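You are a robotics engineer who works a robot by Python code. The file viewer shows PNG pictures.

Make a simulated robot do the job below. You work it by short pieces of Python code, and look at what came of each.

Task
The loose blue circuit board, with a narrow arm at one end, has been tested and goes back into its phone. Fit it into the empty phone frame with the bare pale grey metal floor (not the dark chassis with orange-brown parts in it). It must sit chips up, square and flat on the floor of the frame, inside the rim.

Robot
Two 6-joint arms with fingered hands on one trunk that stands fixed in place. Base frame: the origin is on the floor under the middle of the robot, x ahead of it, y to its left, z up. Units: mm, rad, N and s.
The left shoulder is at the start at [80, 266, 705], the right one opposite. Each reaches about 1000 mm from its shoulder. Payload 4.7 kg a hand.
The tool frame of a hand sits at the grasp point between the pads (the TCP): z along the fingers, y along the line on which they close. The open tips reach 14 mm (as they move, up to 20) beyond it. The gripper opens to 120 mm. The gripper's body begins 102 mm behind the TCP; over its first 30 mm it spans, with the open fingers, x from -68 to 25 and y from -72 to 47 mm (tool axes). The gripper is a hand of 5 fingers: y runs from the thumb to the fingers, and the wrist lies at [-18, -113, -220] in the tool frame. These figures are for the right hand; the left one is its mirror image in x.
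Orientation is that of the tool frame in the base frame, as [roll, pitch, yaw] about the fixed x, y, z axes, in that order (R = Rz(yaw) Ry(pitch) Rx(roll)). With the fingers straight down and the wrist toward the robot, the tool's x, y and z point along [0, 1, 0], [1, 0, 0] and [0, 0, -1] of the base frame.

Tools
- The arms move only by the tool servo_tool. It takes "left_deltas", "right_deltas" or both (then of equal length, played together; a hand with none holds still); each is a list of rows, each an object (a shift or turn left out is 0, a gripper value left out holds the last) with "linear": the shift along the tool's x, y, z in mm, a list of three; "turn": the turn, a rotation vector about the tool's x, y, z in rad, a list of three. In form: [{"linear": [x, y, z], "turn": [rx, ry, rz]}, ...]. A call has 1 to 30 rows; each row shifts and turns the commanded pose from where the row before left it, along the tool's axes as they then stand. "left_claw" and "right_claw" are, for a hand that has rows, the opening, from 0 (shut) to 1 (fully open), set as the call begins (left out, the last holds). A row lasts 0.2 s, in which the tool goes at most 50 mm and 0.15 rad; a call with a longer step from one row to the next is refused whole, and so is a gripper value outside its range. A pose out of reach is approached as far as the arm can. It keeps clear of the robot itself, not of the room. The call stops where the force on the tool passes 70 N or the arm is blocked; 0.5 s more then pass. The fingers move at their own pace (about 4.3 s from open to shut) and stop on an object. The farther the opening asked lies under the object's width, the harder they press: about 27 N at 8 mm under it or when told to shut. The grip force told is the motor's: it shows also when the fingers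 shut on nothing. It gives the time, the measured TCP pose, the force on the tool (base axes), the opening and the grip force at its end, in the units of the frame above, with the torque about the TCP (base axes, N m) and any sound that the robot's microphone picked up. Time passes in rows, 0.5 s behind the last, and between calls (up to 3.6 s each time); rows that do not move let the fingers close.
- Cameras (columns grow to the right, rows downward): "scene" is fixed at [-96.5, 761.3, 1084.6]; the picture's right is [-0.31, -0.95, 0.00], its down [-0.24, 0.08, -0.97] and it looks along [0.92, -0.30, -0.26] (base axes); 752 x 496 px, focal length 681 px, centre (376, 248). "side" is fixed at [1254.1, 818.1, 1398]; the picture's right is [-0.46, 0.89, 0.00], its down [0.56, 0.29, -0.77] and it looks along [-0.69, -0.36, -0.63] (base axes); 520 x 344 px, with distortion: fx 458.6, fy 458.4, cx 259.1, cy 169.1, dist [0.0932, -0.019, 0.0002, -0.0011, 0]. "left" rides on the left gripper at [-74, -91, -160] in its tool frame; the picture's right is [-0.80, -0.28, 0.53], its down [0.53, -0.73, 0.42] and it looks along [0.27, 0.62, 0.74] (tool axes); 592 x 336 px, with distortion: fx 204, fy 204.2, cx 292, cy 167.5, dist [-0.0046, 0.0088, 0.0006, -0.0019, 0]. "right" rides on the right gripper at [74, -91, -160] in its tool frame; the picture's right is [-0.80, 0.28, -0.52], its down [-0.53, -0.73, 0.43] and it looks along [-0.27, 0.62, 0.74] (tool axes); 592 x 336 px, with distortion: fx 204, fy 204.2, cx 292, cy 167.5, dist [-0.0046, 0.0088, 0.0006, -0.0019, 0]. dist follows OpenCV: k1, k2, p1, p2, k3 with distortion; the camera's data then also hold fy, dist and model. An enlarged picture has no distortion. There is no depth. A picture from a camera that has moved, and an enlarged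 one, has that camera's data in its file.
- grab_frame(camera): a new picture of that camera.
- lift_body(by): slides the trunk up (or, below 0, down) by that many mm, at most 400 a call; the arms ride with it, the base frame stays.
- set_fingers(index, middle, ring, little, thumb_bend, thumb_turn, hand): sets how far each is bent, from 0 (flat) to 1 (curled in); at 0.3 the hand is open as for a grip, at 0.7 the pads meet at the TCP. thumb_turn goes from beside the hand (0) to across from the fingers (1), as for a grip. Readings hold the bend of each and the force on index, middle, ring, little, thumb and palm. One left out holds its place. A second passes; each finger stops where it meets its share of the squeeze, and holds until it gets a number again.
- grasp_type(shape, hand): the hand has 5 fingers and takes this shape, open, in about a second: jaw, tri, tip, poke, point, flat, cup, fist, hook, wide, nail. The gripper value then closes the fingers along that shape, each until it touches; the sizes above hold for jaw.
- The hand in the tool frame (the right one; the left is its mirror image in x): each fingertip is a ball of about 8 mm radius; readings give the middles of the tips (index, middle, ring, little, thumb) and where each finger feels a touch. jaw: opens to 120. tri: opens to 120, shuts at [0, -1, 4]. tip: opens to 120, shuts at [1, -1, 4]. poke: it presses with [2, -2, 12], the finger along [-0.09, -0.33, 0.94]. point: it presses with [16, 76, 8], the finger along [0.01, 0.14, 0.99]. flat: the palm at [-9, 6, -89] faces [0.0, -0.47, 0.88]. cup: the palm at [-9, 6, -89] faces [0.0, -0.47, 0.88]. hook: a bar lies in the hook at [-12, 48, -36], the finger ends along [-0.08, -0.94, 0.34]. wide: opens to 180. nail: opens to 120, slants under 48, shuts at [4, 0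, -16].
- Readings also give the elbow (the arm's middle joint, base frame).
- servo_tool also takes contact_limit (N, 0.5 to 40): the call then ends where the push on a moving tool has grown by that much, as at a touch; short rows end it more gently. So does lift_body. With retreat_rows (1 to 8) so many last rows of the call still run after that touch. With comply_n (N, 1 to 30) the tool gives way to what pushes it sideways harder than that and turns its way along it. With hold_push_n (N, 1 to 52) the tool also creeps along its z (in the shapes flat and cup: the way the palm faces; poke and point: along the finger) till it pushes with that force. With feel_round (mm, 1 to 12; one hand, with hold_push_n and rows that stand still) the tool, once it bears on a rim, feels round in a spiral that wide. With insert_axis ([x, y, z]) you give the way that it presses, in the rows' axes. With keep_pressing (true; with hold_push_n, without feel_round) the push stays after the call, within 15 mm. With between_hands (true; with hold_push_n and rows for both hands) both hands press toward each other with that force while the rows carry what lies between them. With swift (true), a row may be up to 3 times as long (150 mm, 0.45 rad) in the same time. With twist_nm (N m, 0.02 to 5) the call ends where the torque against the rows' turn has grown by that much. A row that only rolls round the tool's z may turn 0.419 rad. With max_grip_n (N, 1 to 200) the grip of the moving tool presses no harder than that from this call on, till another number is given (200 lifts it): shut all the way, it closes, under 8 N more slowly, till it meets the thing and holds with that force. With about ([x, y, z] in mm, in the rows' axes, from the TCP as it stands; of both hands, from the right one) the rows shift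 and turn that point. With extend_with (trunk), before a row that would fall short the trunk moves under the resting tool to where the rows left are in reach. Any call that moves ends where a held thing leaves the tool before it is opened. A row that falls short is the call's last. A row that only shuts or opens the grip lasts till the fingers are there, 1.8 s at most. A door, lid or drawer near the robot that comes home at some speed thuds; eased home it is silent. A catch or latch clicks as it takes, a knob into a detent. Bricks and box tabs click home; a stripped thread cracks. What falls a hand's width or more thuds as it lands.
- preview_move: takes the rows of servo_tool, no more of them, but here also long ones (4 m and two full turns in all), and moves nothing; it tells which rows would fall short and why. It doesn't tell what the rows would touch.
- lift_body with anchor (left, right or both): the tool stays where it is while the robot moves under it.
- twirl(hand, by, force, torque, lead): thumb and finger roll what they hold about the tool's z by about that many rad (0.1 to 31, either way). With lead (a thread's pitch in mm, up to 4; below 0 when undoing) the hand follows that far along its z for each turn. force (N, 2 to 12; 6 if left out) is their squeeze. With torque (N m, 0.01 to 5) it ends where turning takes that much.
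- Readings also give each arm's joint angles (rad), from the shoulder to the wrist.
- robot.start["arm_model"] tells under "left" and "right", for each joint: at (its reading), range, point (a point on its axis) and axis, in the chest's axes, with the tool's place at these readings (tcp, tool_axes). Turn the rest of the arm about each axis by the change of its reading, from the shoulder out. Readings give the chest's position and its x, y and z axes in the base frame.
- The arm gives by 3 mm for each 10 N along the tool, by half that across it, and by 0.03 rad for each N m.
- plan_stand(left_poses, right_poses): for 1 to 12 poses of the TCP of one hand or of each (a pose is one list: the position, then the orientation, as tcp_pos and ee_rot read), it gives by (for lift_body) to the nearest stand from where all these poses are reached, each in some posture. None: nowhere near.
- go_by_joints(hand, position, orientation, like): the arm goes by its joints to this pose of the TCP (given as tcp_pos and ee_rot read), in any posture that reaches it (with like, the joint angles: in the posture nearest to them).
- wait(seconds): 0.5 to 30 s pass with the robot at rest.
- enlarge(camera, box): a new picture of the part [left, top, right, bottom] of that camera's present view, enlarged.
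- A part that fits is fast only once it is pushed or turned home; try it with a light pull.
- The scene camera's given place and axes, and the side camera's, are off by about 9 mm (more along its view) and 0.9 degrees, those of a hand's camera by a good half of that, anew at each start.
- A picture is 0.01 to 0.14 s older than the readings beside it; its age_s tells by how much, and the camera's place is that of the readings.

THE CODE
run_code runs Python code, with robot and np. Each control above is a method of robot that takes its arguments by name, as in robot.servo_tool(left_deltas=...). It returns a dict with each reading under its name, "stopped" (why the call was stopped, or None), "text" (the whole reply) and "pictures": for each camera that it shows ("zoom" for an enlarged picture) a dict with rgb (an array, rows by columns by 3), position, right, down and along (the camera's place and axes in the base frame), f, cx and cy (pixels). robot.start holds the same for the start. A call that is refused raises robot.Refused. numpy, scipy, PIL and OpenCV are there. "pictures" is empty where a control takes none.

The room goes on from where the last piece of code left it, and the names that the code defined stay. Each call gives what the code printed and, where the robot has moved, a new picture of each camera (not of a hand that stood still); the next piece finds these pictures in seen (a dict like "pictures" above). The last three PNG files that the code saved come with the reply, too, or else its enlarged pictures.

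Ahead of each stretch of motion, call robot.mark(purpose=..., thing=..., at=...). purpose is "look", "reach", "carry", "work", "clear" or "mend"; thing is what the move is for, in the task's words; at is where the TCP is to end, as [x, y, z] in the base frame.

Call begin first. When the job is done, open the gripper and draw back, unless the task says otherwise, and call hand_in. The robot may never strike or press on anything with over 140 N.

Request:
begin()

```text
The code runs in /workdir/runs/start0.
t: 0.0
left_tcp_pos: [408.4, 430.0, 920.8]
left_ee_rot: [3.14, 0.0, 1.569]
left_wrist_force: [-0.6, 0.8, 0.0]
left_moment: [0.0, 0.05, 0.01]
left_width: 119.7
left_grasp_force: 0.1
left_shape: jaw
left_bend: [0.3, 0.3, 0.3, 0.3, 0.3, 0.97]
left_finger forces: [0.0, 0.1, 0.0, 0.0, 0.0, 0.0]
left_fingertips: [[-6.9, 68.1, 3.4], [13.1, 68.6, 4.9], [32.9, 69.8, 0.5], [50.4, 67.1, -21.9], [-0.7, -69.4, 3.4]]
left_joint angles: [0.48, 2.519, 0.0, 1.826, 2.412, -1.192, 0.309]
left_elbow: [-9.2, 522.4, 1036.3]
right_tcp_pos: [700.3, 111.0, 921.5]
right_ee_rot: [-3.14, 0.001, 1.571]
right_wrist_force: [0.3, -0.2, 0.1]
right_moment: [-0.02, -0.02, 0.02]
right_width: 119.6
right_grasp_force: 0.1
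right_shape: jaw
right_bend: [0.3, 0.3, 0.3, 0.3, 0.3, 0.97]
right_finger forces: [0.0, 0.1, 0.0, 0.0, 0.0, 0.1]
right_fingertips: [[6.8, 67.8, 4.5], [-12.9, 67.6, 5.2], [-33.3, 68.9, 0.0], [-50.9, 66.9, -22.0], [0.5, -69.5, 2.8]]
right_joint angles: [2.039, -0.009, 0.0, 0.705, 0.185, -2.004, 0.569]
right_elbow: [439.5, -70.2, 895.8]
trunk travel left (down, up): [-179.0, 761.0]
chest position: [2.2, 2.1, 702.7]
chest axes: [[1.0, 0.0, -0.0032], [0.0, 1.0, -0.0024], [0.0032, 0.0024, 1.0]]
at 0 s; pictures: scene, right, left, side
```

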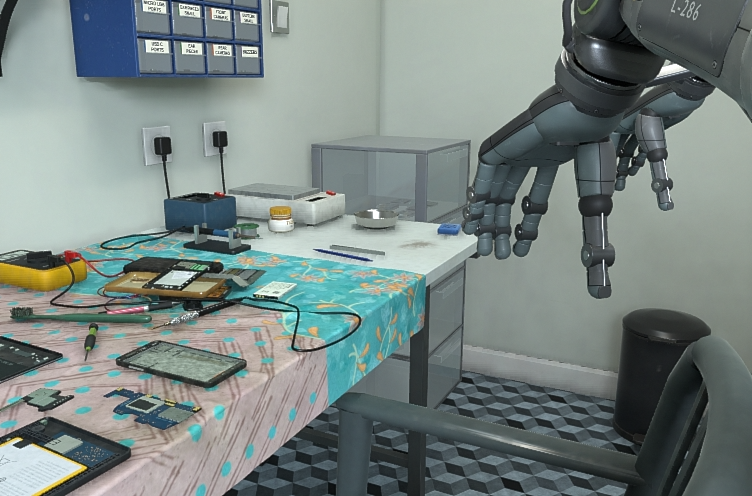

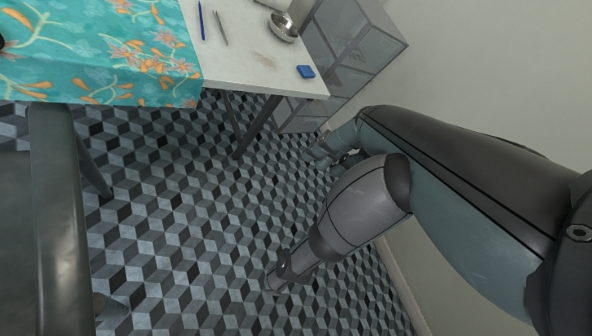

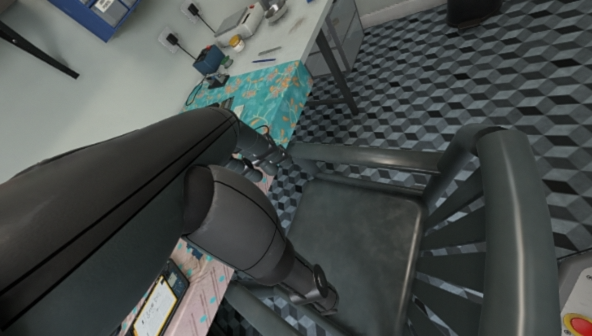

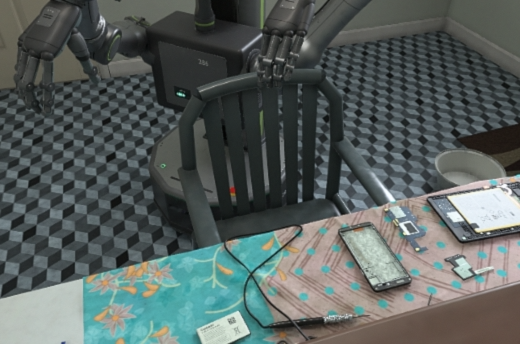

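```python
from PIL import Image
import pickle
print(robot.start.keys())
for k,p in robot.start['pictures'].items():
    print(k,{a:(b if a!='rgb' else b.shape) for a,b in p.items()})
print(robot.start['arm_model'])
Z={}
def zoom(cam,box,name):
    r=robot.enlarge(camera=cam,box=box); p=r['pictures']['zoom']; Z[name]=p
    Image.fromarray(p['rgb']).save(name+'.png')
    print(name,{a:(b if a!='rgb' else b.shape) for a,b in p.items()})
    return p
zoom('scene',[80,320,270,445],'sc1')
zoom('side',[325,190,475,300],'sd1')
```

```text
dict_keys(['stopped', 'text', 't', 'left_tcp_pos', 'left_ee_rot', 'left_wrist_force', 'left_moment', 'left_width', 'left_grasp_force', 'left_shape', 'left_bend', 'left_finger forces', 'left_fingertips', 'left_joint angles', 'left_elbow', 'right_tcp_pos', 'right_ee_rot', 'right_wrist_force', 'right_moment', 'right_width', 'right_grasp_force', 'right_shape', 'right_bend', 'right_finger forces', 'right_fingertips', 'right_joint angles', 'right_elbow', 'trunk travel left (down, up)', 'chest position', 'chest axes', 'pictures', 'arm_model'])
scene {'position': array([ -96.5,  761.3, 1084.6]), 'right': array([-0.3144, -0.9493,  0.    ]), 'down': array([-0.2421,  0.0802, -0.9669]), 'along': array([ 0.9179, -0.304 , -0.255 ]), 'f': 681.4, 'cx': 376.0, 'cy': 248.0, 'age_s': 0.034, 'rgb': (496, 752, 3)}
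right {'position': array([ 608.7,  185.2, 1079.9]), 'right': array([ 0.2808, -0.8034,  0.5251]), 'down': array([-0.7326, -0.5328, -0.4235]), 'along': array([ 0.62  , -0.2657, -0.7382]), 'f': 204.0, 'cx': 292.0, 'cy': 167.5, 'fy': 204.2, 'dist': array([-0.0046,  0.0088,  0.0006, -0.0019,  0.    ]), 'model': 'radial', 'age_s': 0.052, 'rgb': (336, 592, 3)}
left {'position': array([ 318. ,  354.8, 1080.1]), 'right': array([-0.2805, -0.8043, -0.5238]), 'down': array([-0.7318,  0.5324, -0.4256]), 'along': array([ 0.6212,  0.2639, -0.738 ]), 'f': 204.0, 'cx': 292.0, 'cy': 167.5, 'fy': 204.2, 'dist': array([-0.0046,  0.0088,  0.0006, -0.0019,  0.    ]), 'model': 'radial', 'age_s': 0.031, 'rgb': (336, 592, 3)}
side {'position': array([1254.1,  818.1, 1398. ]), 'right': array([-0.4618,  0.887 ,  0.    ]), 'down': array([ 0.5622,  0.2927, -0.7735]), 'along': array([-0.6861, -0.3572, -0.6338]), 'f': 458.6, 'cx': 259.1, 'cy': 169.1, 'fy': 458.4, 'dist': array([ 0.0932, -0.019 ,  0.0002, -0.0011,  0.    ]), 'model': 'radial', 'age_s': 0.048, 'rgb': (344, 520, 3)}
{'left': {'at': [0.48014, 2.51799, 0.0, 1.82492, 2.41117, -1.19119, 0.3084], 'range': [[-1.15192, 2.96706], [-0.40143, 2.56563], [0.0, 0.0], [0.03491, 2.51327], [-2.86234, 2.86234], [-2.00713, 2.00713], [-3.00197, 3.00197]], 'point': [[67.8, 189.6, 1.0], [78.1, 264.4, 3.6], [42.1, 341.6, 99.3], [-13.2, 517.1, 337.0], [82.0, 505.2, 389.3], [287.7, 442.1, 442.8], [321.1, 442.2, 399.1]], 'axis': [[0.0009, -0.9546, -0.2978], [0.8855, -0.1375, 0.4438], [0.0, 0.0, 0.0], [0.37, 0.7864, -0.4947], [-0.9277, 0.2845, -0.2416], [-0.2428, -0.9516, -0.1884], [-0.6071, -0.0024, 0.7946]], 'slides': [False, False, False, False, False, False, False], 'tcp': [402.6, 425.0, 223.2], 'tool_axes': [[0.0017, 1.0, 0.0044], [1.0, -0.0018, 0.0067], [0.0067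, 0.0044, -1.0]]}, 'right': {'at': [2.03872, -0.0082, 0.0, 0.70441, 0.18413, -2.00416, 0.56968], 'range': [[-1.15192, 2.96706], [-0.40143, 2.56563], [0.0, 0.0], [0.03491, 2.51327], [-2.86234, 2.86234], [-2.00713, 2.00713], [-3.00197, 3.00197]], 'point': [[67.8, -192.9, 0.1], [87.6, -259.0, 30.9], [196.4, -205.7, 72.5], [435.6, -72.9, 197.1], [501.5, -19.9, 266.3], [579.8, 87.9, 443.4], [613.2, 88.1, 399.7]], 'axis': [[-0.0009, -0.956, 0.2932], [0.4537, -0.2617, -0.8519], [0.0, 0.0, 0.0], [0.2694, -0.8709, 0.4111], [0.3534, 0.4865, 0.799], [0.4289, -0.8434, 0.3237], [0.6061, 0.003, -0.7954]], 'slides': [False, False, False, False, False, False, False], 'tcp': [694.5, 106.6, 223.8], 'tool_axes': [[0.0001, 1.0, 0.0038], [1.0, -0.0001, 0.0054], [0.0054, 0.0038, -1.0]]}}
sc1 {'position': array([ -96.5,  761.3, 1084.6]), 'right': array([-0.3144, -0.9493,  0.    ]), 'down': array([-0.2421,  0.0802, -0.9669]), 'along': array([ 0.9179, -0.304 , -0.255 ]), 'f': 2696.8, 'cx': 1171.5, 'cy': -284.3, 'age_s': 0.034, 'rgb': (496, 752, 3)}
sd1 {'position': array([1254.1,  818.1, 1398. ]), 'right': array([-0.4618,  0.887 ,  0.    ]), 'down': array([ 0.5622,  0.2927, -0.7735]), 'along': array([-0.6861, -0.3572, -0.6338]), 'f': 1454.6, 'cx': -180.1, 'cy': -65.1, 'age_s': 0.048, 'rgb': (347, 520, 3)}
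at 0 s; pictures: sc1.png, sd1.png
```

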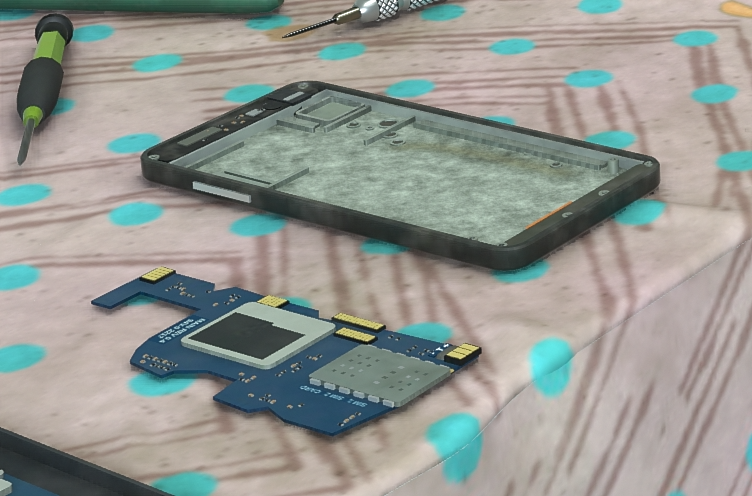

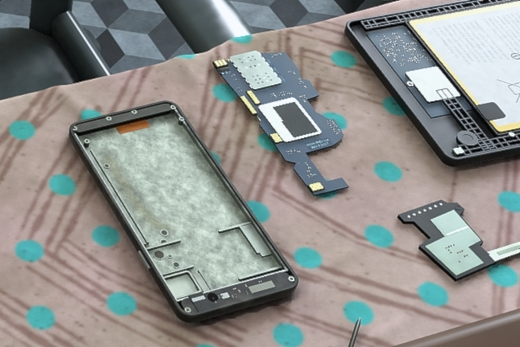

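```python
zoom('scene',[110,325,255,405],'sc_frame')
zoom('scene',[92,370,217,445],'sc_board')
zoom('side',[330,215,420,297],'sd_frame')
```

```text
sc_frame {'position': array([ -96.5,  761.3, 1084.6]), 'right': array([-0.3144, -0.9493,  0.    ]), 'down': array([-0.2421,  0.0802, -0.9669]), 'along': array([ 0.9179, -0.304 , -0.255 ]), 'f': 3533.7, 'cx': 1379.5, 'cy': -358.8, 'age_s': 0.034, 'rgb': (496, 752, 3)}
sc_board {'position': array([ -96.5,  761.3, 1084.6]), 'right': array([-0.3144, -0.9493,  0.    ]), 'down': array([-0.2421,  0.0802, -0.9669]), 'along': array([ 0.9179, -0.304 , -0.255 ]), 'f': 4099.1, 'cx': 1708.5, 'cy': -711.6, 'age_s': 0.034, 'rgb': (496, 752, 3)}
sd_frame {'position': array([1254.1,  818.1, 1398. ]), 'right': array([-0.4618,  0.887 ,  0.    ]), 'down': array([ 0.5622,  0.2927, -0.7735]), 'along': array([-0.6861, -0.3572, -0.6338]), 'f': 1952.8, 'cx': -228.8, 'cy': -193.4, 'age_s': 0.048, 'rgb': (347, 520, 3)}
at 0 s; pictures: sc_frame.png, sc_board.png, sd_frame.png
```

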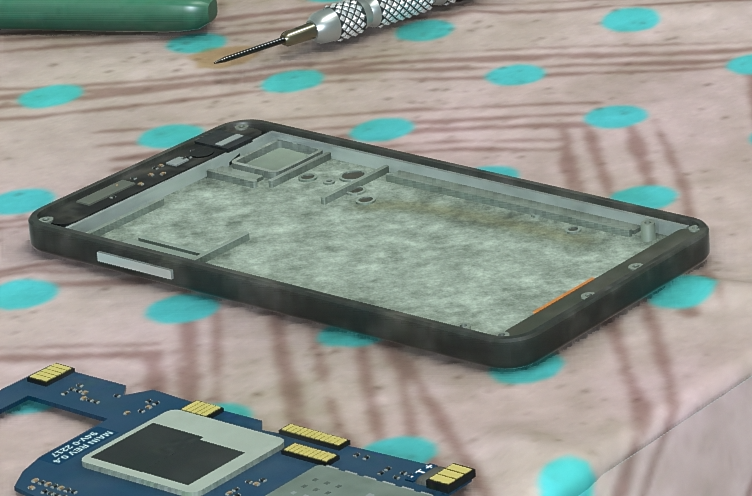

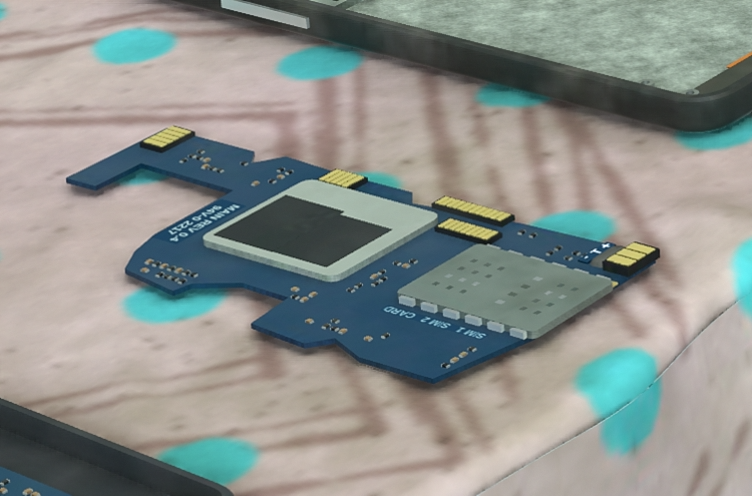

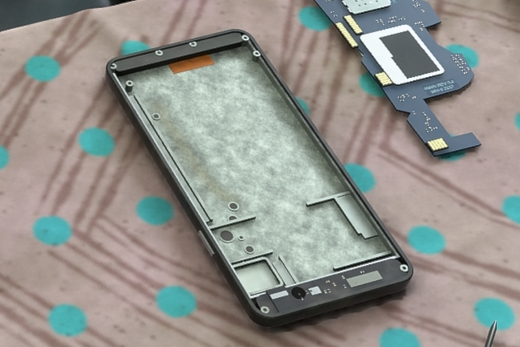

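```python
zoom('side',[365,200,450,256],'sd_board')
zoom('side',[345,250,425,300],'sd_frame_top')
zoom('side',[325,215,405,265],'sd_frame_bot')
```

```text
sd_board {'position': array([1254.1,  818.1, 1398. ]), 'right': array([-0.4618,  0.887 ,  0.    ]), 'down': array([ 0.5622,  0.2927, -0.7735]), 'along': array([-0.6861, -0.3572, -0.6338]), 'f': 2850.4, 'cx': -651.7, 'cy': -189.4, 'age_s': 0.048, 'rgb': (347, 520, 3)}
sd_frame_top {'position': array([1254.1,  818.1, 1398. ]), 'right': array([-0.4618,  0.887 ,  0.    ]), 'down': array([ 0.5622,  0.2927, -0.7735]), 'along': array([-0.6861, -0.3572, -0.6338]), 'f': 3030.9, 'cx': -562.6, 'cy': -518.9, 'age_s': 0.048, 'rgb': (347, 520, 3)}
sd_frame_bot {'position': array([1254.1,  818.1, 1398. ]), 'right': array([-0.4618,  0.887 ,  0.    ]), 'down': array([ 0.5622,  0.2927, -0.7735]), 'along': array([-0.6861, -0.3572, -0.6338]), 'f': 3018.6, 'cx': -431.7, 'cy': -290.4, 'age_s': 0.048, 'rgb': (347, 520, 3)}
at 0 s; pictures: sd_board.png, sd_frame_top.png, sd_frame_bot.png
```

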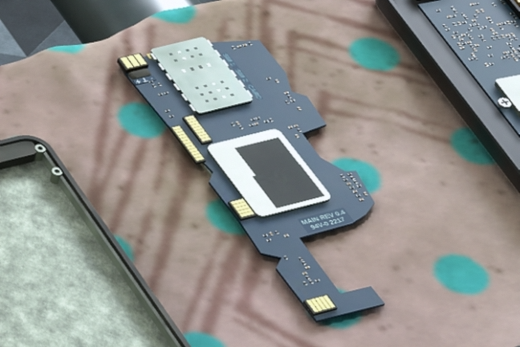

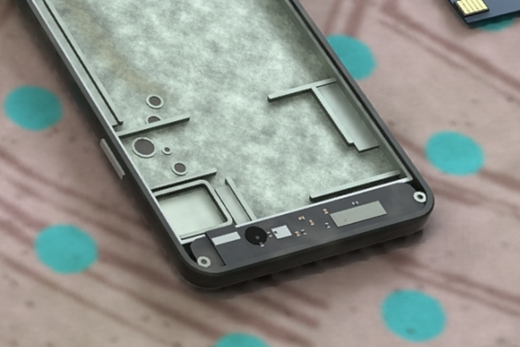

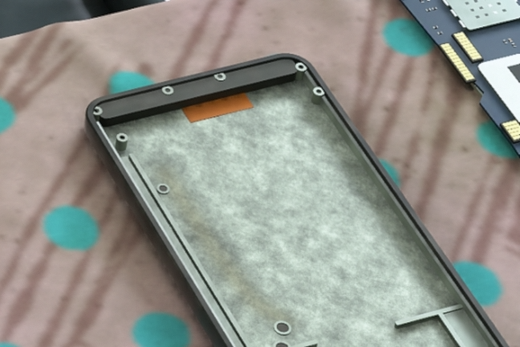

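```python
import cv2
from scipy.spatial.transform import Rotation as Rot
def ray(p,uv):
    u,v=uv
    if 'dist' in p:
        K=np.array([[p['f'],0,p['cx']],[0,p['fy'],p['cy']],[0,0,1]])
        x,y=cv2.undistortPoints(np.array([[[u,v]]],float),K,np.array(p['dist']))[0,0]
    else:
        x,y=(u-p['cx'])/p['f'],(v-p['cy'])/p['f']
    d=x*np.array(p['right'])+y*np.array(p['down'])+np.array(p['along'])
    return np.array(p['position'],float),d/np.linalg.norm(d)
def tri(obs):
    A=np.zeros((3,3));b=np.zeros(3);R=[]
    for p,uv in obs:
        o,d=ray(p,uv);M=np.eye(3)-np.outer(d,d);A+=M;b+=M@o;R.append((o,M))
    X=np.linalg.solve(A,b)
    return X,[np.linalg.norm(M@(X-o)) for o,M in R]
def onz(p,uv,z):
    o,d=ray(p,uv);return o+d*(z-o[2])/d[2]
def proj(p,X):
    X=np.asarray(X,float);D=X-np.array(p['position'])
    zc=D@np.array(p['along']);x=D@np.array(p['right'])/zc;y=D@np.array(p['down'])/zc
    if 'dist' in p:
        k1,k2,p1,p2,k3=p['dist'];r2=x*x+y*y;s=1+k1*r2+k2*r2*r2+k3*r2**3
        x,y=x*s+2*p1*x*y+p2*(r2+2*x*x),y*s+p1*(r2+2*y*y)+2*p2*x*y
    return np.stack([p['f']*x+p['cx'],p.get('fy',p['f'])*y+p['cy']],-1)
C={'armgold':(('sc_board',(167,136)),('sd_board',(320,304))),
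'batgold':(('sc_board',(632,254)),('sd_board',(133,62))),
'smgold':(('sc_board',(343,178)),('sd_board',(242,208))),
'corner':(('sc_board',(436,378)),('sd_board',(260,41))),
'tip1':(('sc_board',(67,179)),('sd_board',(383,304))),
'tip2':(('sc_board',(96,187)),('sd_board',(371,287))),
's1':(('sc_frame',(46,219)),('sd_frame',(404,268))),
's2':(('sc_frame',(242,126)),('sd_frame',(264,310))),
's3':(('sc_frame',(694,229)),('sd_frame',(114,67))),
's4':(('sc_frame',(504,334)),('sd_frame',(245,38)))}
P={}
for k,o in C.items():
    X,e=tri([(Z[n],uv) for n,uv in o]);P[k]=X;print(k,X.round(1),np.round(e,1))
def ortho(p,z,x0,x1,y0,y1,s=5):
    # picture: up=+x, left=+y
    xs=np.arange(x1,x0,-1/s);ys=np.arange(y1,y0,-1/s)
    XX,YY=np.meshgrid(xs,ys,indexing='ij')
    uv=proj(p,np.stack([XX,YY,np.full_like(XX,z)],-1)).astype(np.float32)
    return cv2.remap(p['rgb'],uv[...,0],uv[...,1],cv2.INTER_CUBIC)
```

```text
armgold [625.7 813.4 751.4] [1.2 1.2]
batgold [552.  737.3 752.7] [0.6 0.6]
smgold [598.3 783.6 751.6] [1.1 1.1]
corner [522.1 770.5 751.5] [1.4 1.4]
tip1 [616.1 829.9 750.3] [1.3 1.3]
tip2 [611.1 825.1 750.4] [1.5 1.5]
s1 [700.3 816.4 754.5] [1.2 1.2]
s2 [745.4 772.7 753.5] [0.6 0.6]
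s3 [649.4 676.4 754.2] [0.2 0.2]
s4 [605.9 722.5 755.2] [0.5 0.5]
at 0 s; pictures: none, as the robot has not moved
```

```python
def orthof(p,z,o,ang,u0,u1,v0,v1,s=6):
    # local frame: a = long axis (up in picture), b = left of it
    a=np.array([np.cos(ang),np.sin(ang)]);b=np.array([-a[1],a[0]])
    us=np.arange(u1,u0,-1/s);vs=np.arange(v1,v0,-1/s)
    U,V=np.meshgrid(us,vs,indexing='ij')
    X=np.stack([o[0]+U*a[0]+V*b[0],o[1]+U*a[1]+V*b[1],np.full_like(U,z)],-1)
    uv=proj(p,X).astype(np.float32)
    return cv2.remap(p['rgb'],uv[...,0],uv[...,1],cv2.INTER_CUBIC)
def grid(im,u0,u1,v0,v1,s=6,step=10):
    im=im.copy()
    for u in range(int(np.ceil(u0/step))*step,int(u1)+1,step):
        r=int((u1-u)*s);cv2.line(im,(0,r),(8,r),(255,0,0),1);cv2.putText(im,str(u),(9,r+4),0,0.35,(255,255,0),1)
        for v in range(int(np.ceil(v0/step))*step,int(v1)+1,step):
            cv2.circle(im,(int((v1-v)*s),r),1,(255,0,0),-1)
    for v in range(int(np.ceil(v0/step))*step,int(v1)+1,step):
        c=int((v1-v)*s);cv2.putText(im,str(v),(c-8,12),0,0.35,(255,255,0),1)
    return im
fc=(P['s1']+P['s2']+P['s3']+P['s4'])/4
d=(P['s1']+P['s2']-P['s3']-P['s4']);fa=np.arctan2(d[1],d[0]);print(fc,np.degrees(fa))
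ims=[grid(orthof(Z[n],750.5,fc,fa,-80,80,-45,45),-80,80,-45,45) for n in['sc_frame','sd_frame']]
Image.fromarray(np.hstack(ims)).save('of.png')
bc=np.array([578,782]);ba=np.radians(46)
ims=[grid(orthof(Z[n],750.5,bc,ba,-80,80,-45,45),-80,80,-45,45) for n in['sc_board','sd_board']]
Image.fromarray(np.hstack(ims)).save('ob.png')
```

```text
[675.24013456 746.99221793 754.36424553] 44.97559532200703
at 0 s; pictures: of.png, ob.png
```

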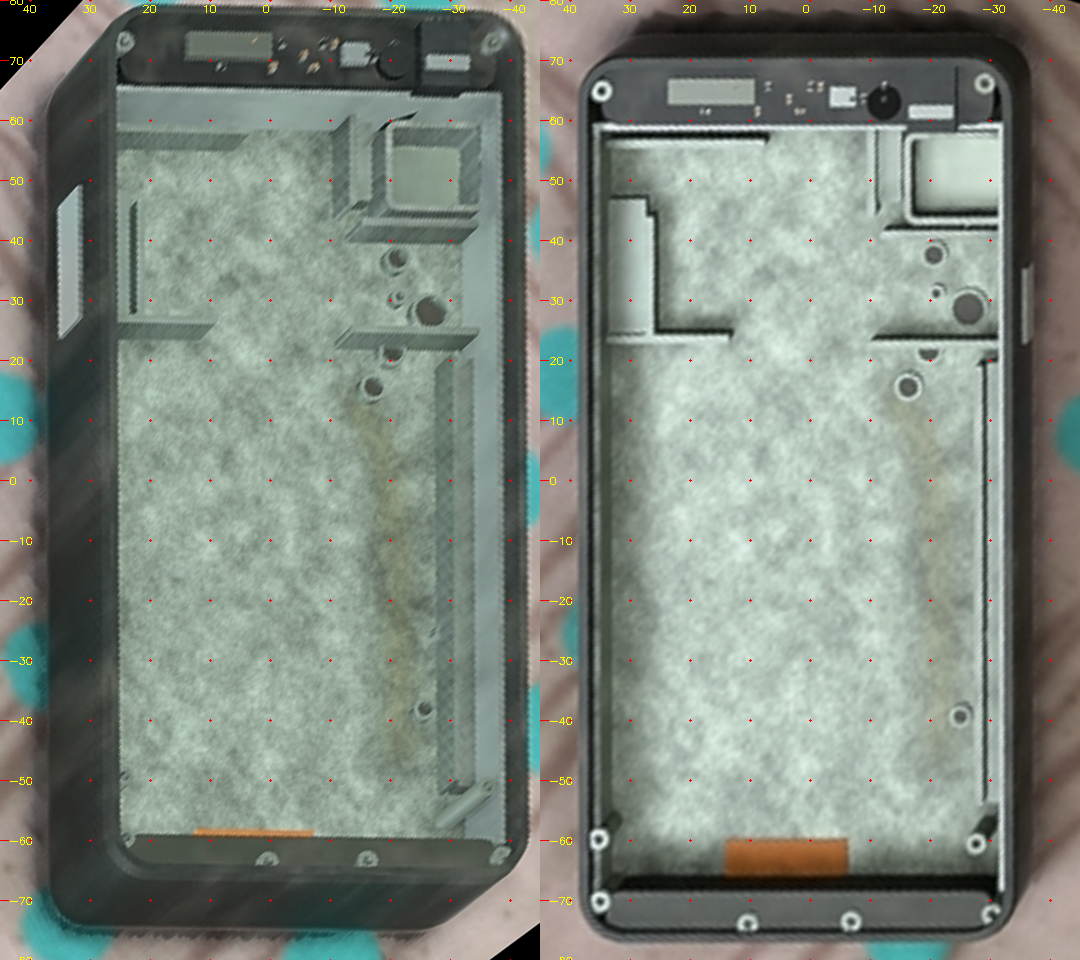

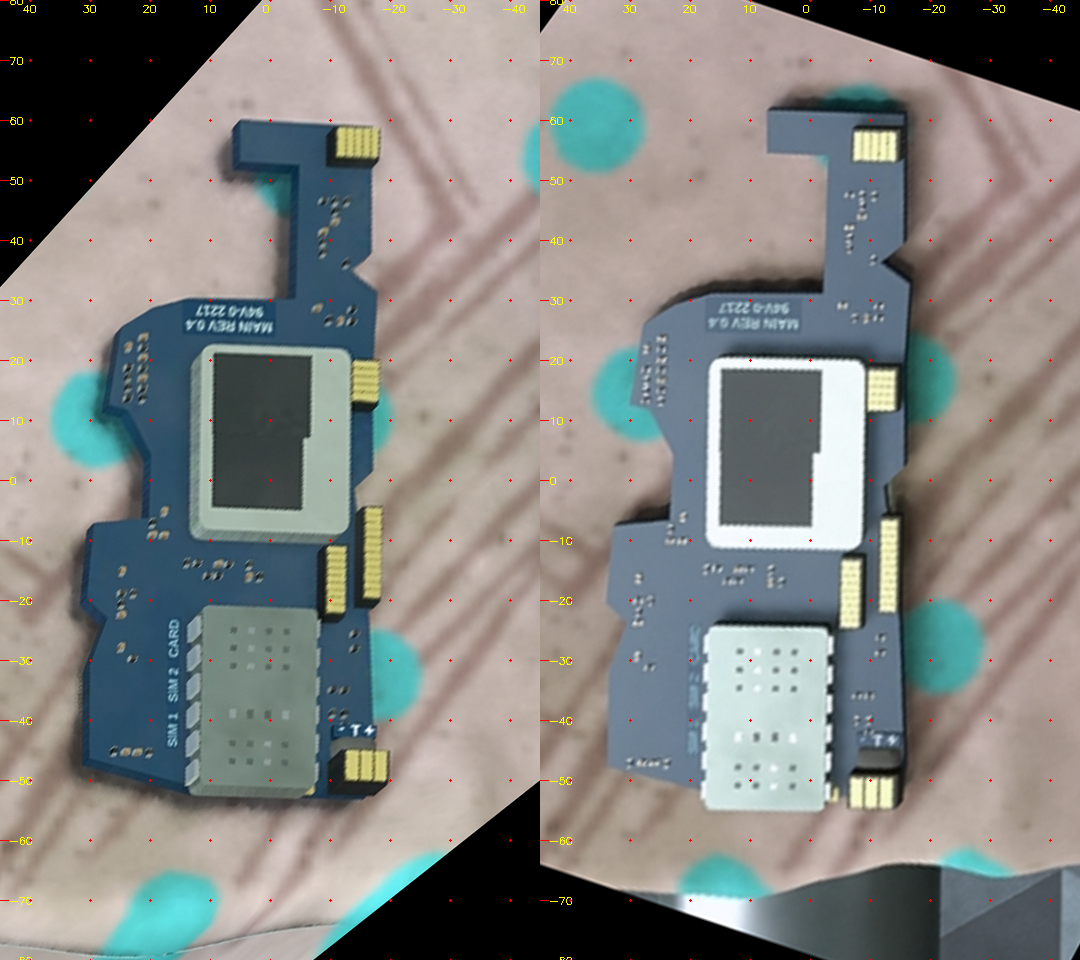

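```python
psi=np.radians(45.5)
poses=[[574,784,750,np.pi,0,psi],[574,784,820,np.pi,0,psi],[665,745,750,np.pi,0,psi],[665,745,830,np.pi,0,psi]]
print(robot.plan_stand(left_poses=poses)['text'])
def RM(e): return Rot.from_euler('xyz',e).as_matrix()
def rows_to(p0,R0,wps,maxl=40,maxa=0.12,ns=None):
    rows=[];p=np.array(p0,float);R=R0.copy()
    for j,(p1,R1) in enumerate(wps):
        p1=np.array(p1,float);rv=Rot.from_matrix(R.T@R1).as_rotvec()
        n=max(1,int(np.ceil(max(np.linalg.norm(p1-p)/maxl,np.linalg.norm(rv)/maxa))))
        if ns: n=ns[j]
        dp=(p1-p)/n
        for i in range(n):
            rows.append({'linear':(R.T@dp).tolist(),'turn':(rv/n).tolist()})
            R=R@Rot.from_rotvec(rv/n).as_matrix()
        p=p1
    return rows
S=robot.start
Rg=RM([np.pi,0,psi])
rows=rows_to(S['left_tcp_pos'],RM(S['left_ee_rot']),[([574,784,830],Rg),([574,784,745],Rg),([574,784,780],Rg),([665,745,780],Rg),([665,745,745],Rg)])
print(len(rows));print(robot.preview_move(left_deltas=rows)['text'])
zoom('scene',[450,170,660,310],'sc_hand0')
zoom('side',[230,10,350,90],'sd_hand0')
zoom('side',[0,40,120,120],'sd_rhand0')
```

```text
by: None
19
left hand would fall short: row 7, 8, 9, 10, 11, 16, 17, 18 (row 7: joint 4 at its end (1 is at the shoulder); short by 10.0 mm and 0.017 rad; no clear posture reaches the last pose from here; it does with the tool turned by [0.367, -0.367, 0.0] rad about the base axes; with extend_with the robot looks for a place from which the rows are in reach)
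left fingertips at the last pose, as now bent (base frame): [[708.0, 691.0, 742.0], [722.0, 705.0, 741.0], [736.0, 719.0, 746.0], [748.0, 733.0, 768.0], [615.0, 792.0, 743.0]]
sc_hand0 {'position': array([ -96.5,  761.3, 1084.6]), 'right': array([-0.3144, -0.9493,  0.    ]), 'down': array([-0.2421,  0.0802, -0.9669]), 'along': array([ 0.9179, -0.304 , -0.255 ]), 'f': 2414.0, 'cx': -258.2, 'cy': 276.3, 'age_s': 0.034, 'rgb': (496, 752, 3)}
sd_hand0 {'position': array([1254.1,  818.1, 1398. ]), 'right': array([-0.4618,  0.887 ,  0.    ]), 'down': array([ 0.5622,  0.2927, -0.7735]), 'along': array([-0.6861, -0.3572, -0.6338]), 'f': 1996.8, 'cx': 126.2, 'cy': 687.3, 'age_s': 0.048, 'rgb': (347, 520, 3)}
sd_rhand0 {'position': array([1254.1,  818.1, 1398. ]), 'right': array([-0.4618,  0.887 ,  0.    ]), 'down': array([ 0.5622,  0.2927, -0.7735]), 'along': array([-0.6861, -0.3572, -0.6338]), 'f': 2002.2, 'cx': 1108.4, 'cy': 555.4, 'age_s': 0.048, 'rgb': (347, 520, 3)}
at 0 s; pictures: scene, side, sc_hand0.png, sd_hand0.png, sd_rhand0.png
```

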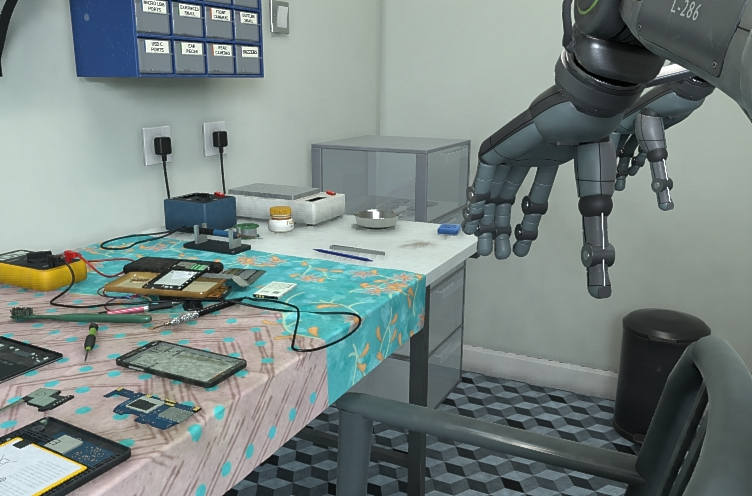

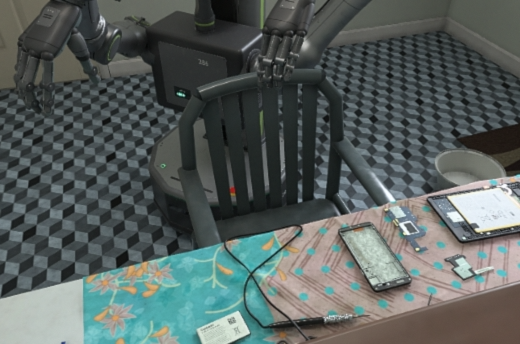

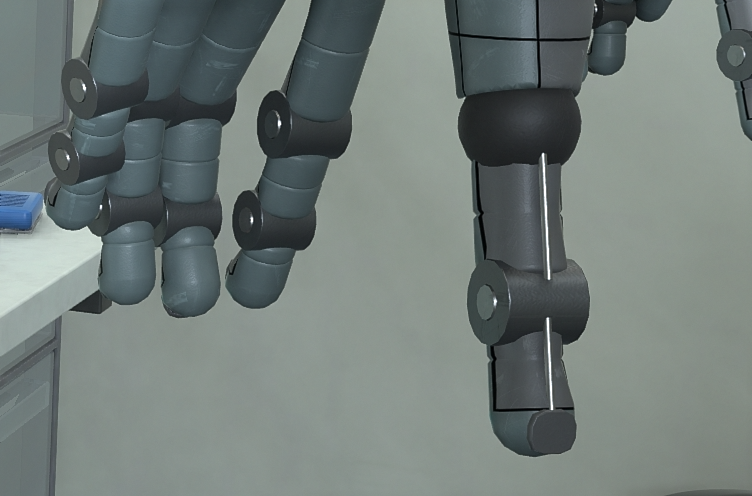

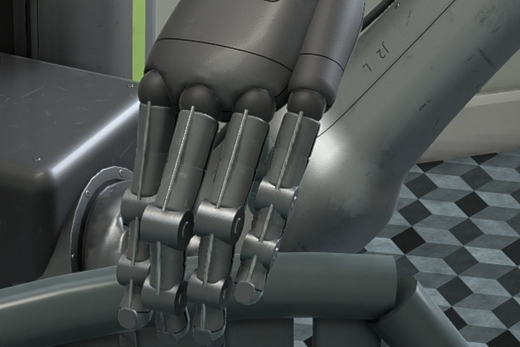

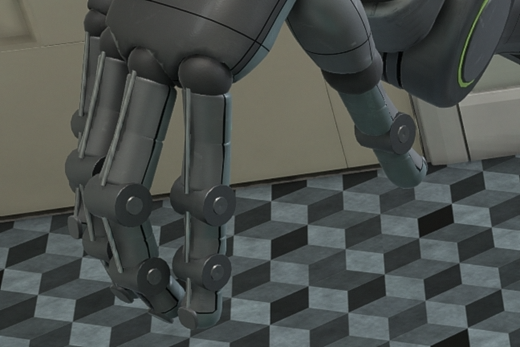

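```python
for ps in [45.5,60,75,90,135.5,180,200,225.5]:
    out=[]
    for pos in ([574,784,745],[665,745,745]):
        out.append(robot.plan_stand(left_poses=[pos+[np.pi,0,np.radians(ps)]])['text'])
    out.append(robot.plan_stand(left_poses=[p+[np.pi,0,np.radians(ps)] for p in ([574,784,740],[665,745,740],[574,784,790],[665,745,790])])['text'])
    print(ps,out)
AM=S['arm_model']['left']
CH=np.array(S['chest position']);CA=np.array(S['chest axes']).T
def fk(q,dz=0,full=False):
    R=np.eye(3);t=np.zeros(3);pts=[]
    for i in range(7):
        ax=np.array(AM['axis'][i]);pt=np.array(AM['point'][i]);pts.append(R@pt+t)
        if np.linalg.norm(ax)<.5: continue
        Ri=Rot.from_rotvec(ax/np.linalg.norm(ax)*(q[i]-AM['at'][i])).as_matrix()
        t=R@(pt-Ri@pt)+t;R=R@Ri
    o=CH+[0,0,dz]
    p=CA@(R@np.array(AM['tcp'])+t)+o;Rt=CA@R@np.array(AM['tool_axes']).T
    if full: return p,Rt,[CA@x+o for x in pts]
    return p,Rt
from scipy.optimize import least_squares
idx=[0,1,3,4,5,6];rg=np.array(AM['range'])[idx]
def ik(p,R,q0,dz=0):
    def f(x):
        q=np.zeros(7);q[idx]=x;pp,RR=fk(q,dz)
        return np.r_[pp-p,300*Rot.from_matrix(RR@R.T).as_rotvec()]
    r=least_squares(f,np.clip(np.array(q0)[idx],rg[:,0]+1e-4,rg[:,1]-1e-4),bounds=(rg[:,0],rg[:,1]))
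    q=np.zeros(7);q[idx]=r.x;return q,np.linalg.norm(r.fun)
print(fk(S['left_joint angles'],full=True))
rng=np.random.default_rng(0)
for ps in [45.5,225.5]:
  for dz in [0,150,280]:
    for pos in ([574,784,740],[665,745,740]):
        sols=[];best=1e9
        for k in range(14):
            q0=np.zeros(7);q0[idx]=rng.uniform(rg[:,0],rg[:,1])
            if k==0:q0=S['left_joint angles']
            q,e=ik(np.array(pos),RM([np.pi,0,np.radians(ps)]),q0,dz);best=min(best,e)
            if e<1 and not any(np.abs(q-s).max()<.05 for s in sols): sols.append(q)
        print(ps,dz,pos,round(best,1),[s.round(2).tolist() for s in sols])
```

```text
45.5 ['by: None', 'by: None', 'by: None']
60 ['by: 200.0', 'by: None', 'by: None']
75 ['by: 200.0', 'by: 200.0', 'by: 300.0']
90 ['by: 200.0', 'by: 200.0', 'by: 300.0']
135.5 ['by: 200.0', 'by: 200.0', 'by: 300.0']
180 ['by: 200.0', 'by: 200.0', 'by: 300.0']
200 ['by: 400.0', 'by: 300.0', 'by: None']
225.5 ['by: None', 'by: None', 'by: None']
(array([405.07091383, 427.26491781, 923.24845702]), array([[ 0.00133793,  1.00002682,  0.00164835],
       [ 1.00001036, -0.00140467,  0.00235879],
       [ 0.00234956,  0.00165293, -1.00003598]]), [array([ 70.0032, 191.7024, 703.028 ]), array([ 80.3087443 , 266.50906638, 705.41414203]), array([ 44.57691244, 343.83565386, 801.11323642]), array([ -10.04910025,  519.66675931, 1038.72640007]), array([  85.36155029,  507.82026292, 1090.65450512]), array([ 291.27420302,  444.76989793, 1143.39237646]), array([ 324.453211  ,  444.79332619, 1099.52376631])])
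45.5 0 [574, 784, 740] 17.7 []
45.5 0 [665, 745, 740] 35.9 []
45.5 150 [574, 784, 740] 0.0 [[0.99, 1.3, 0.0, 0.49, 1.37, -1.85, -1.36]]
45.5 150 [665, 745, 740] 11.5 []
45.5 280 [574, 784, 740] 0.0 [[0.72, 1.22, 0.0, 0.56, 1.51, -1.67, -1.41]]
45.5 280 [665, 745, 740] 7.9 []
225.5 0 [574, 784, 740] 13.0 []
225.5 0 [665, 745, 740] 24.7 []
225.5 150 [574, 784, 740] 37.9 []
225.5 150 [665, 745, 740] 0.4 [[1.44, 0.86, 0.0, 0.17, -0.33, -1.9, 1.67], [1.44, 0.86, 0.0, 0.17, 2.81, 1.9, -1.48]]
225.5 280 [574, 784, 740] 29.1 []
225.5 280 [665, 745, 740] 0.0 [[1.16, 0.81, 0.0, 0.37, -0.18, -1.89, 1.76]]
at 0 s; pictures: scene, side
```

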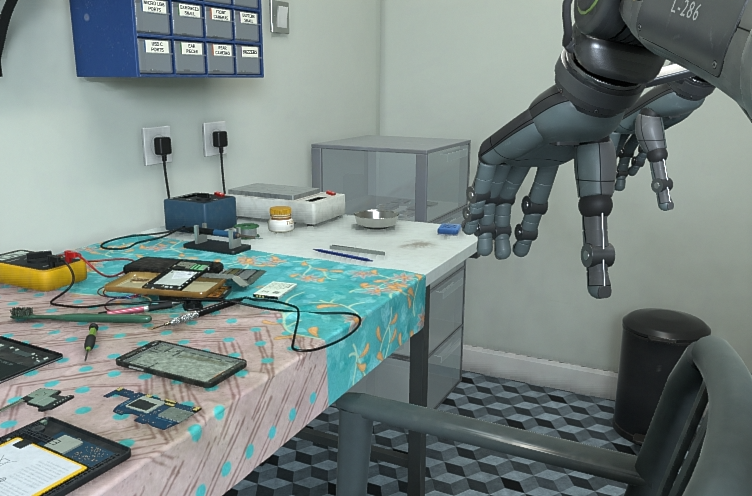

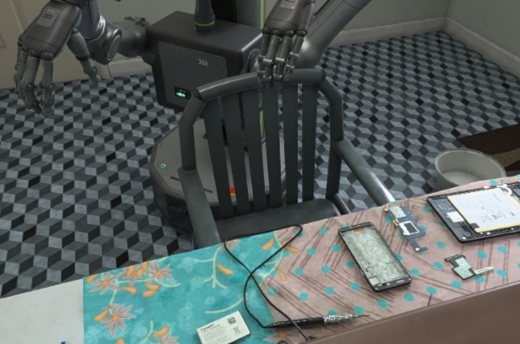

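```python
def tips(r,h='left'):
    return np.array(r[h+'_tcp_pos'])+np.array(r[h+'_fingertips'])@RM(r[h+'_ee_rot']).T
def over(p,pts,rad=8,sc=1,im=None,col=(255,0,0)):
    if im is None: im=cv2.resize(p['rgb'],None,fx=sc,fy=sc,interpolation=cv2.INTER_CUBIC)
    for X in pts:
        uv=(proj(p,X)+.5)*sc-.5;d=(X-p['position'])@p['along']
        c=tuple(int(round(x*16)) for x in uv)
        if rad: cv2.circle(im,c,int(16*sc*rad*p['f']/d),col,1,cv2.LINE_AA,4)
        cv2.circle(im,c,24,col,-1,cv2.LINE_AA,4)
    return im
def zoom(cam,box,name,save=True):
    r=robot.enlarge(camera=cam,box=[int(b) for b in box]); p=r['pictures']['zoom']; p['cam']=cam; Z[name]=p
    if save: Image.fromarray(p['rgb']).save(name+'.png')
    return p
for n in Z: Z[n]['cam']='scene' if n.startswith('sc') else 'side'
zoom('scene',[585,135,710,218],'sc_rhand0',False)
def br(im,g=0.7): return (255*(im/255.)**g).astype(np.uint8)
T0=np.vstack([tips(S),tips(S,'right')])
Image.fromarray(br(np.vstack([over(Z['sc_hand0'],T0),over(Z['sc_rhand0'],T0)]))).save('a.png')
Image.fromarray(br(np.vstack([over(Z['sd_hand0'],T0,sc=2),over(Z['sd_rhand0'],T0,sc=2)]))).save('b.png')
for n in ['sc_hand0','sc_rhand0','sd_hand0','sd_rhand0']: print(n,proj(Z[n],T0).round(0).tolist())
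for dz in [200,250,300]:
  for ps in [45.5,50.5]:
    o=[]
    for tl in [0,2,4,6,8,10]:
        R=Rot.from_rotvec(np.radians(tl)*np.array([.707,-.707,0])).as_matrix()@RM([np.pi,0,np.radians(ps)])
        q,e=ik(np.array([663,741,745]),R,[0.72, 1.22, 0.0, 0.56, 1.51, -1.67, -1.41],dz);o.append((tl,round(e,1),round(q[3],2)))
    print(dz,ps,o)
```

```text
sc_hand0 [[249.0, 261.0], [183.0, 271.0], [117.0, 260.0], [66.0, 187.0], [533.0, 408.0], [535.0, 45.0], [574.0, 45.0], [613.0, 30.0], [655.0, -22.0], [775.0, 96.0]]
sc_rhand0 [[-391.0, 649.0], [-502.0, 667.0], [-613.0, 649.0], [-699.0, 525.0], [88.0, 898.0], [91.0, 286.0], [157.0, 284.0], [223.0, 259.0], [293.0, 172.0], [496.0, 371.0]]
sd_hand0 [[144.0, 318.0], [180.0, 330.0], [216.0, 333.0], [253.0, 297.0], [271.0, 209.0], [-765.0, 449.0], [-797.0, 439.0], [-835.0, 419.0], [-875.0, 365.0], [-562.0, 309.0]]
sd_rhand0 [[1126.0, 185.0], [1162.0, 198.0], [1198.0, 200.0], [1236.0, 164.0], [1254.0, 76.0], [214.0, 316.0], [183.0, 306.0], [145.0, 287.0], [105.0, 233.0], [419.0, 176.0]]
200 45.5 [(0, np.float64(5.0), np.float64(0.17)), (2, np.float64(0.0), np.float64(0.28)), (4, np.float64(0.0), np.float64(0.47)), (6, np.float64(0.0), np.float64(0.58)), (8, np.float64(0.0), np.float64(0.67)), (10, np.float64(0.0), np.float64(0.75))]
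200 50.5 [(0, np.float64(0.0), np.float64(0.36)), (2, np.float64(0.0), np.float64(0.51)), (4, np.float64(0.0), np.float64(0.61)), (6, np.float64(0.0), np.float64(0.7)), (8, np.float64(0.0), np.float64(0.77)), (10, np.float64(0.0), np.float64(0.83))]
250 45.5 [(0, np.float64(3.9), np.float64(0.17)), (2, np.float64(0.0), np.float64(0.34)), (4, np.float64(0.0), np.float64(0.5)), (6, np.float64(0.0), np.float64(0.6)), (8, np.float64(0.0), np.float64(0.69)), (10, np.float64(0.0), np.float64(0.76))]
250 50.5 [(0, np.float64(0.0), np.float64(0.39)), (2, np.float64(0.0), np.float64(0.53)), (4, np.float64(0.0), np.float64(0.63)), (6, np.float64(0.0), np.float64(0.71)), (8, np.float64(0.0), np.float64(0.78)), (10, np.float64(0.0), np.float64(0.84))]
300 45.5 [(0, np.float64(5.2), np.float64(0.17)), (2, np.float64(0.0), np.float64(0.27)), (4, np.float64(0.0), np.float64(0.47)), (6, np.float64(0.0), np.float64(0.58)), (8, np.float64(0.0), np.float64(0.67)), (10, np.float64(0.0), np.float64(0.75))]
300 50.5 [(0, np.float64(0.0), np.float64(0.35)), (2, np.float64(0.0), np.float64(0.51)), (4, np.float64(0.0), np.float64(0.61)), (6, np.float64(0.0), np.float64(0.69)), (8, np.float64(0.0), np.float64(0.76)), (10, np.float64(0.0), np.float64(0.83))]
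at 0 s; pictures: a.png, b.png
```

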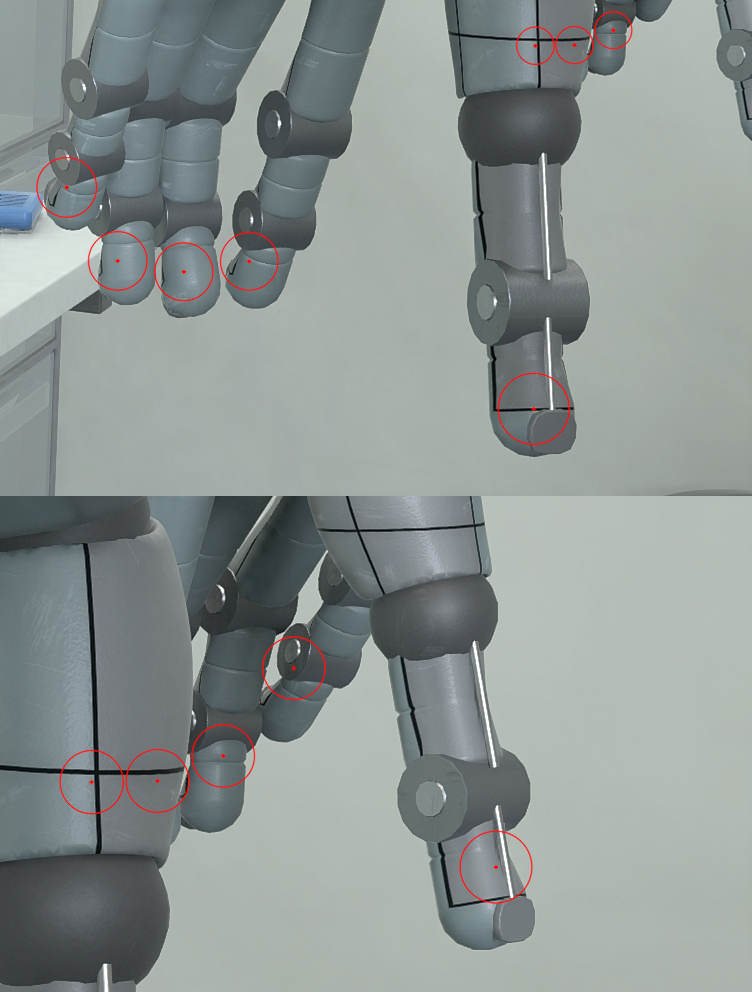

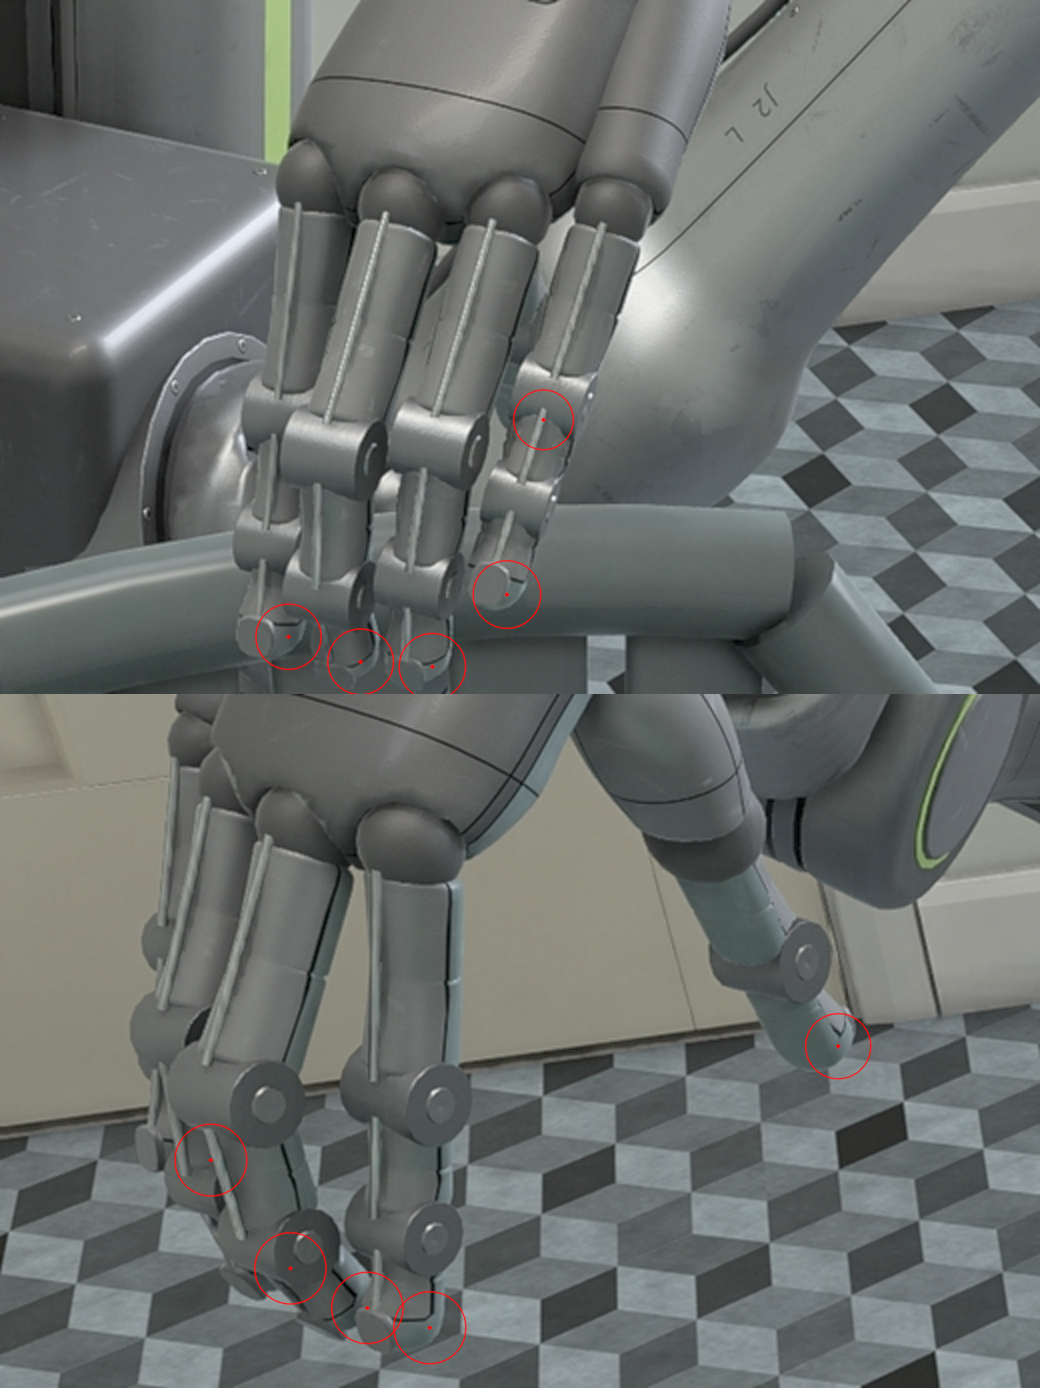

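```python
KN=[]  # (picture, uv, X, sigma_mm)
for i,uv in enumerate([(255,280),(190,288),(127,277),(72,202),(531,417)]): KN.append(('sc_hand0',uv,T0[i],1.0))
for i,uv in [(9,(481,412)),(7,(213,304)),(8,(287,216))]: KN.append(('sc_rhand0',uv,T0[i],1.2))
for i,uv in enumerate([(134,312),(175,326),(212.5,327.5),(249,290)]): KN.append(('sd_hand0',uv,T0[i],1.3))
for i,uv in [(5,(203.5,313)),(9,(407.5,170)),(6,(173,307))]: KN.append(('sd_rhand0',uv,T0[i],1.3))
CAL={'scene':np.zeros(6),'side':np.zeros(6),'left':np.zeros(6)}
def cal(p,c=None):
    if isinstance(p,str): p=Z[p]
    c=(c or CAL)[p['cam']];q=dict(p)
    B=np.array([p['right'],p['down'],p['along']]).T
    B2=B@Rot.from_rotvec(c[3:]).as_matrix()
    q['position']=np.array(p['position'])+B@c[:3];q['right'],q['down'],q['along']=B2.T
    return q
C.update({
'fl1':(('sc_frame',(572,229)),('sd_frame_bot',(163.5,188.5))),
'fl2':(('sc_frame',(365,200)),('sd_frame_top',(154.5,101))),
'fl3':(('sc_frame',(352,175)),('sd_frame_top',(144,147))),
'fl4':(('sc_frame',(308,178)),('sd_frame_top',(179.5,168))),
's5':(('sc_frame',(587,296)),('sd_frame_bot',(220,76))),
's6':(('sc_frame',(635,266)),('sd_frame_bot',(168,90))),
'b2':(('sc_board',(252,323)),('sd_board',(325,125))),
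})
LEVEL=[['corner','tip1','tip2','b2'],['s1','s2','s3','s4','s5','s6'],['fl1','fl2','fl3','fl4']]
def BA():
    names=list(C);cams=list(CAL)
    def f(x):
        c={k:x[6*i:6*i+6]*[1,1,1,.001,.001,.001] for i,k in enumerate(cams)};X=x[18:].reshape(-1,3);r=[]
        cp={}
        def g(n):
            if n not in cp: cp[n]=cal(n,c)
            return cp[n]
        for k in cams:
            s=.55 if k=='left' else 1
            r+=list(c[k]/(s*np.array([4.5,4.5,8,.009,.009,.009])))
        for n,uv,Xk,sg in KN:
            p=g(n);r+=list((proj(p,Xk)-uv)*((Xk-p['position'])@p['along'])/p['f']/sg)
        for k,Xk in zip(names,X):
            for n,uv in C[k]:
                p=g(n);r+=list((proj(p,Xk)-uv)*((Xk-p['position'])@p['along'])/p['f']/.4)
        for L in LEVEL:
            z=np.array([X[names.index(k),2] for k in L]);r+=list((z-z.mean())/.3)
        return np.array(r)
    x0=np.r_[np.zeros(18),np.concatenate([tri([(cal(n),uv) for n,uv in C[k]])[0] for k in names])]
    r=least_squares(f,x0)
    for i,k in enumerate(cams): CAL[k]=r.x[6*i:6*i+6]*[1,1,1,.001,.001,.001]
    sd=np.sqrt(np.diag(np.linalg.inv(r.jac.T@r.jac)))
    print('rms',np.sqrt(np.mean(r.fun**2)).round(2),'max',np.abs(r.fun).max().round(1),{k:v.round(4).tolist() for k,v in CAL.items()})
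    for i,k in enumerate(names): P[k]=r.x[18+3*i:21+3*i];print(k,P[k].round(1),sd[18+3*i:21+3*i].round(1))
    return r
_=BA()
# chair top
Z['sc0']=dict(S['pictures']['scene'],cam='scene');Z['sd0']=dict(S['pictures']['side'],cam='side');Z['l0']=dict(S['pictures']['left'],cam='left')
print('chair back corner',tri([(cal('sc0'),(706,342)),(cal('sd0'),(197,90))]))
print('arm end',tri([(cal('sc0'),(350,400)),(cal('l0'),(297,150))]))
```

```text
rms 0.43 max 1.4 {'scene': [-5.623, 4.0496, -7.8002, 0.0124, 0.0041, -0.0029], 'side': [3.6852, 0.1177, 4.7594, -0.0017, -0.0011, 0.0022], 'left': [0.0, 0.0, -0.0, -0.0, 0.0, 0.0]}
armgold [629.3 815.8 753.8] [1.5 1.2 1.1]
batgold [556.  739.8 754.4] [1.3 1.  0.9]
smgold [602.1 786.1 753.8] [1.4 1.1 1. ]
corner [525.8 773.  752.6] [1.4 1.1 1. ]
tip1 [619.6 832.2 752.5] [1.5 1.2 1. ]
tip2 [614.7 827.4 752.6] [1.5 1.2 1. ]
s1 [703.8 818.6 757.9] [1.6 1.2 1.1]
s2 [749.  774.9 757.9] [1.5 1.2 1.1]
s3 [653.5 678.9 757.7] [1.2 1.  1. ]
s4 [610.  725.  757.8] [1.3 1.  1. ]
fl1 [669.6 704.5 754.3] [1.3 1.  1. ]
fl2 [701.7 748.6 754.3] [1.4 1.1 1.1]
fl3 [717.8 750.7 754.3] [1.4 1.1 1.1]
fl4 [720.  760.8 754.2] [1.5 1.1 1.1]
s5 [624.1 705.7 757.8] [1.3 1.  1. ]
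s6 [636.4 694.1 757.9] [1.3 1.  1. ]
b2 [554.1 800.6 752.6] [1.5 1.2 1. ]
chair back corner (array([426.4557861 , 218.89256687, 815.93423196]), [np.float64(5.097462589276443), np.float64(5.097462589276334)])
arm end (array([786.40377236, 498.95054508, 604.17844852]), [np.float64(15.644837473908858), np.float64(15.644837473908867)])
at 0 s; pictures: none, as the robot has not moved
```

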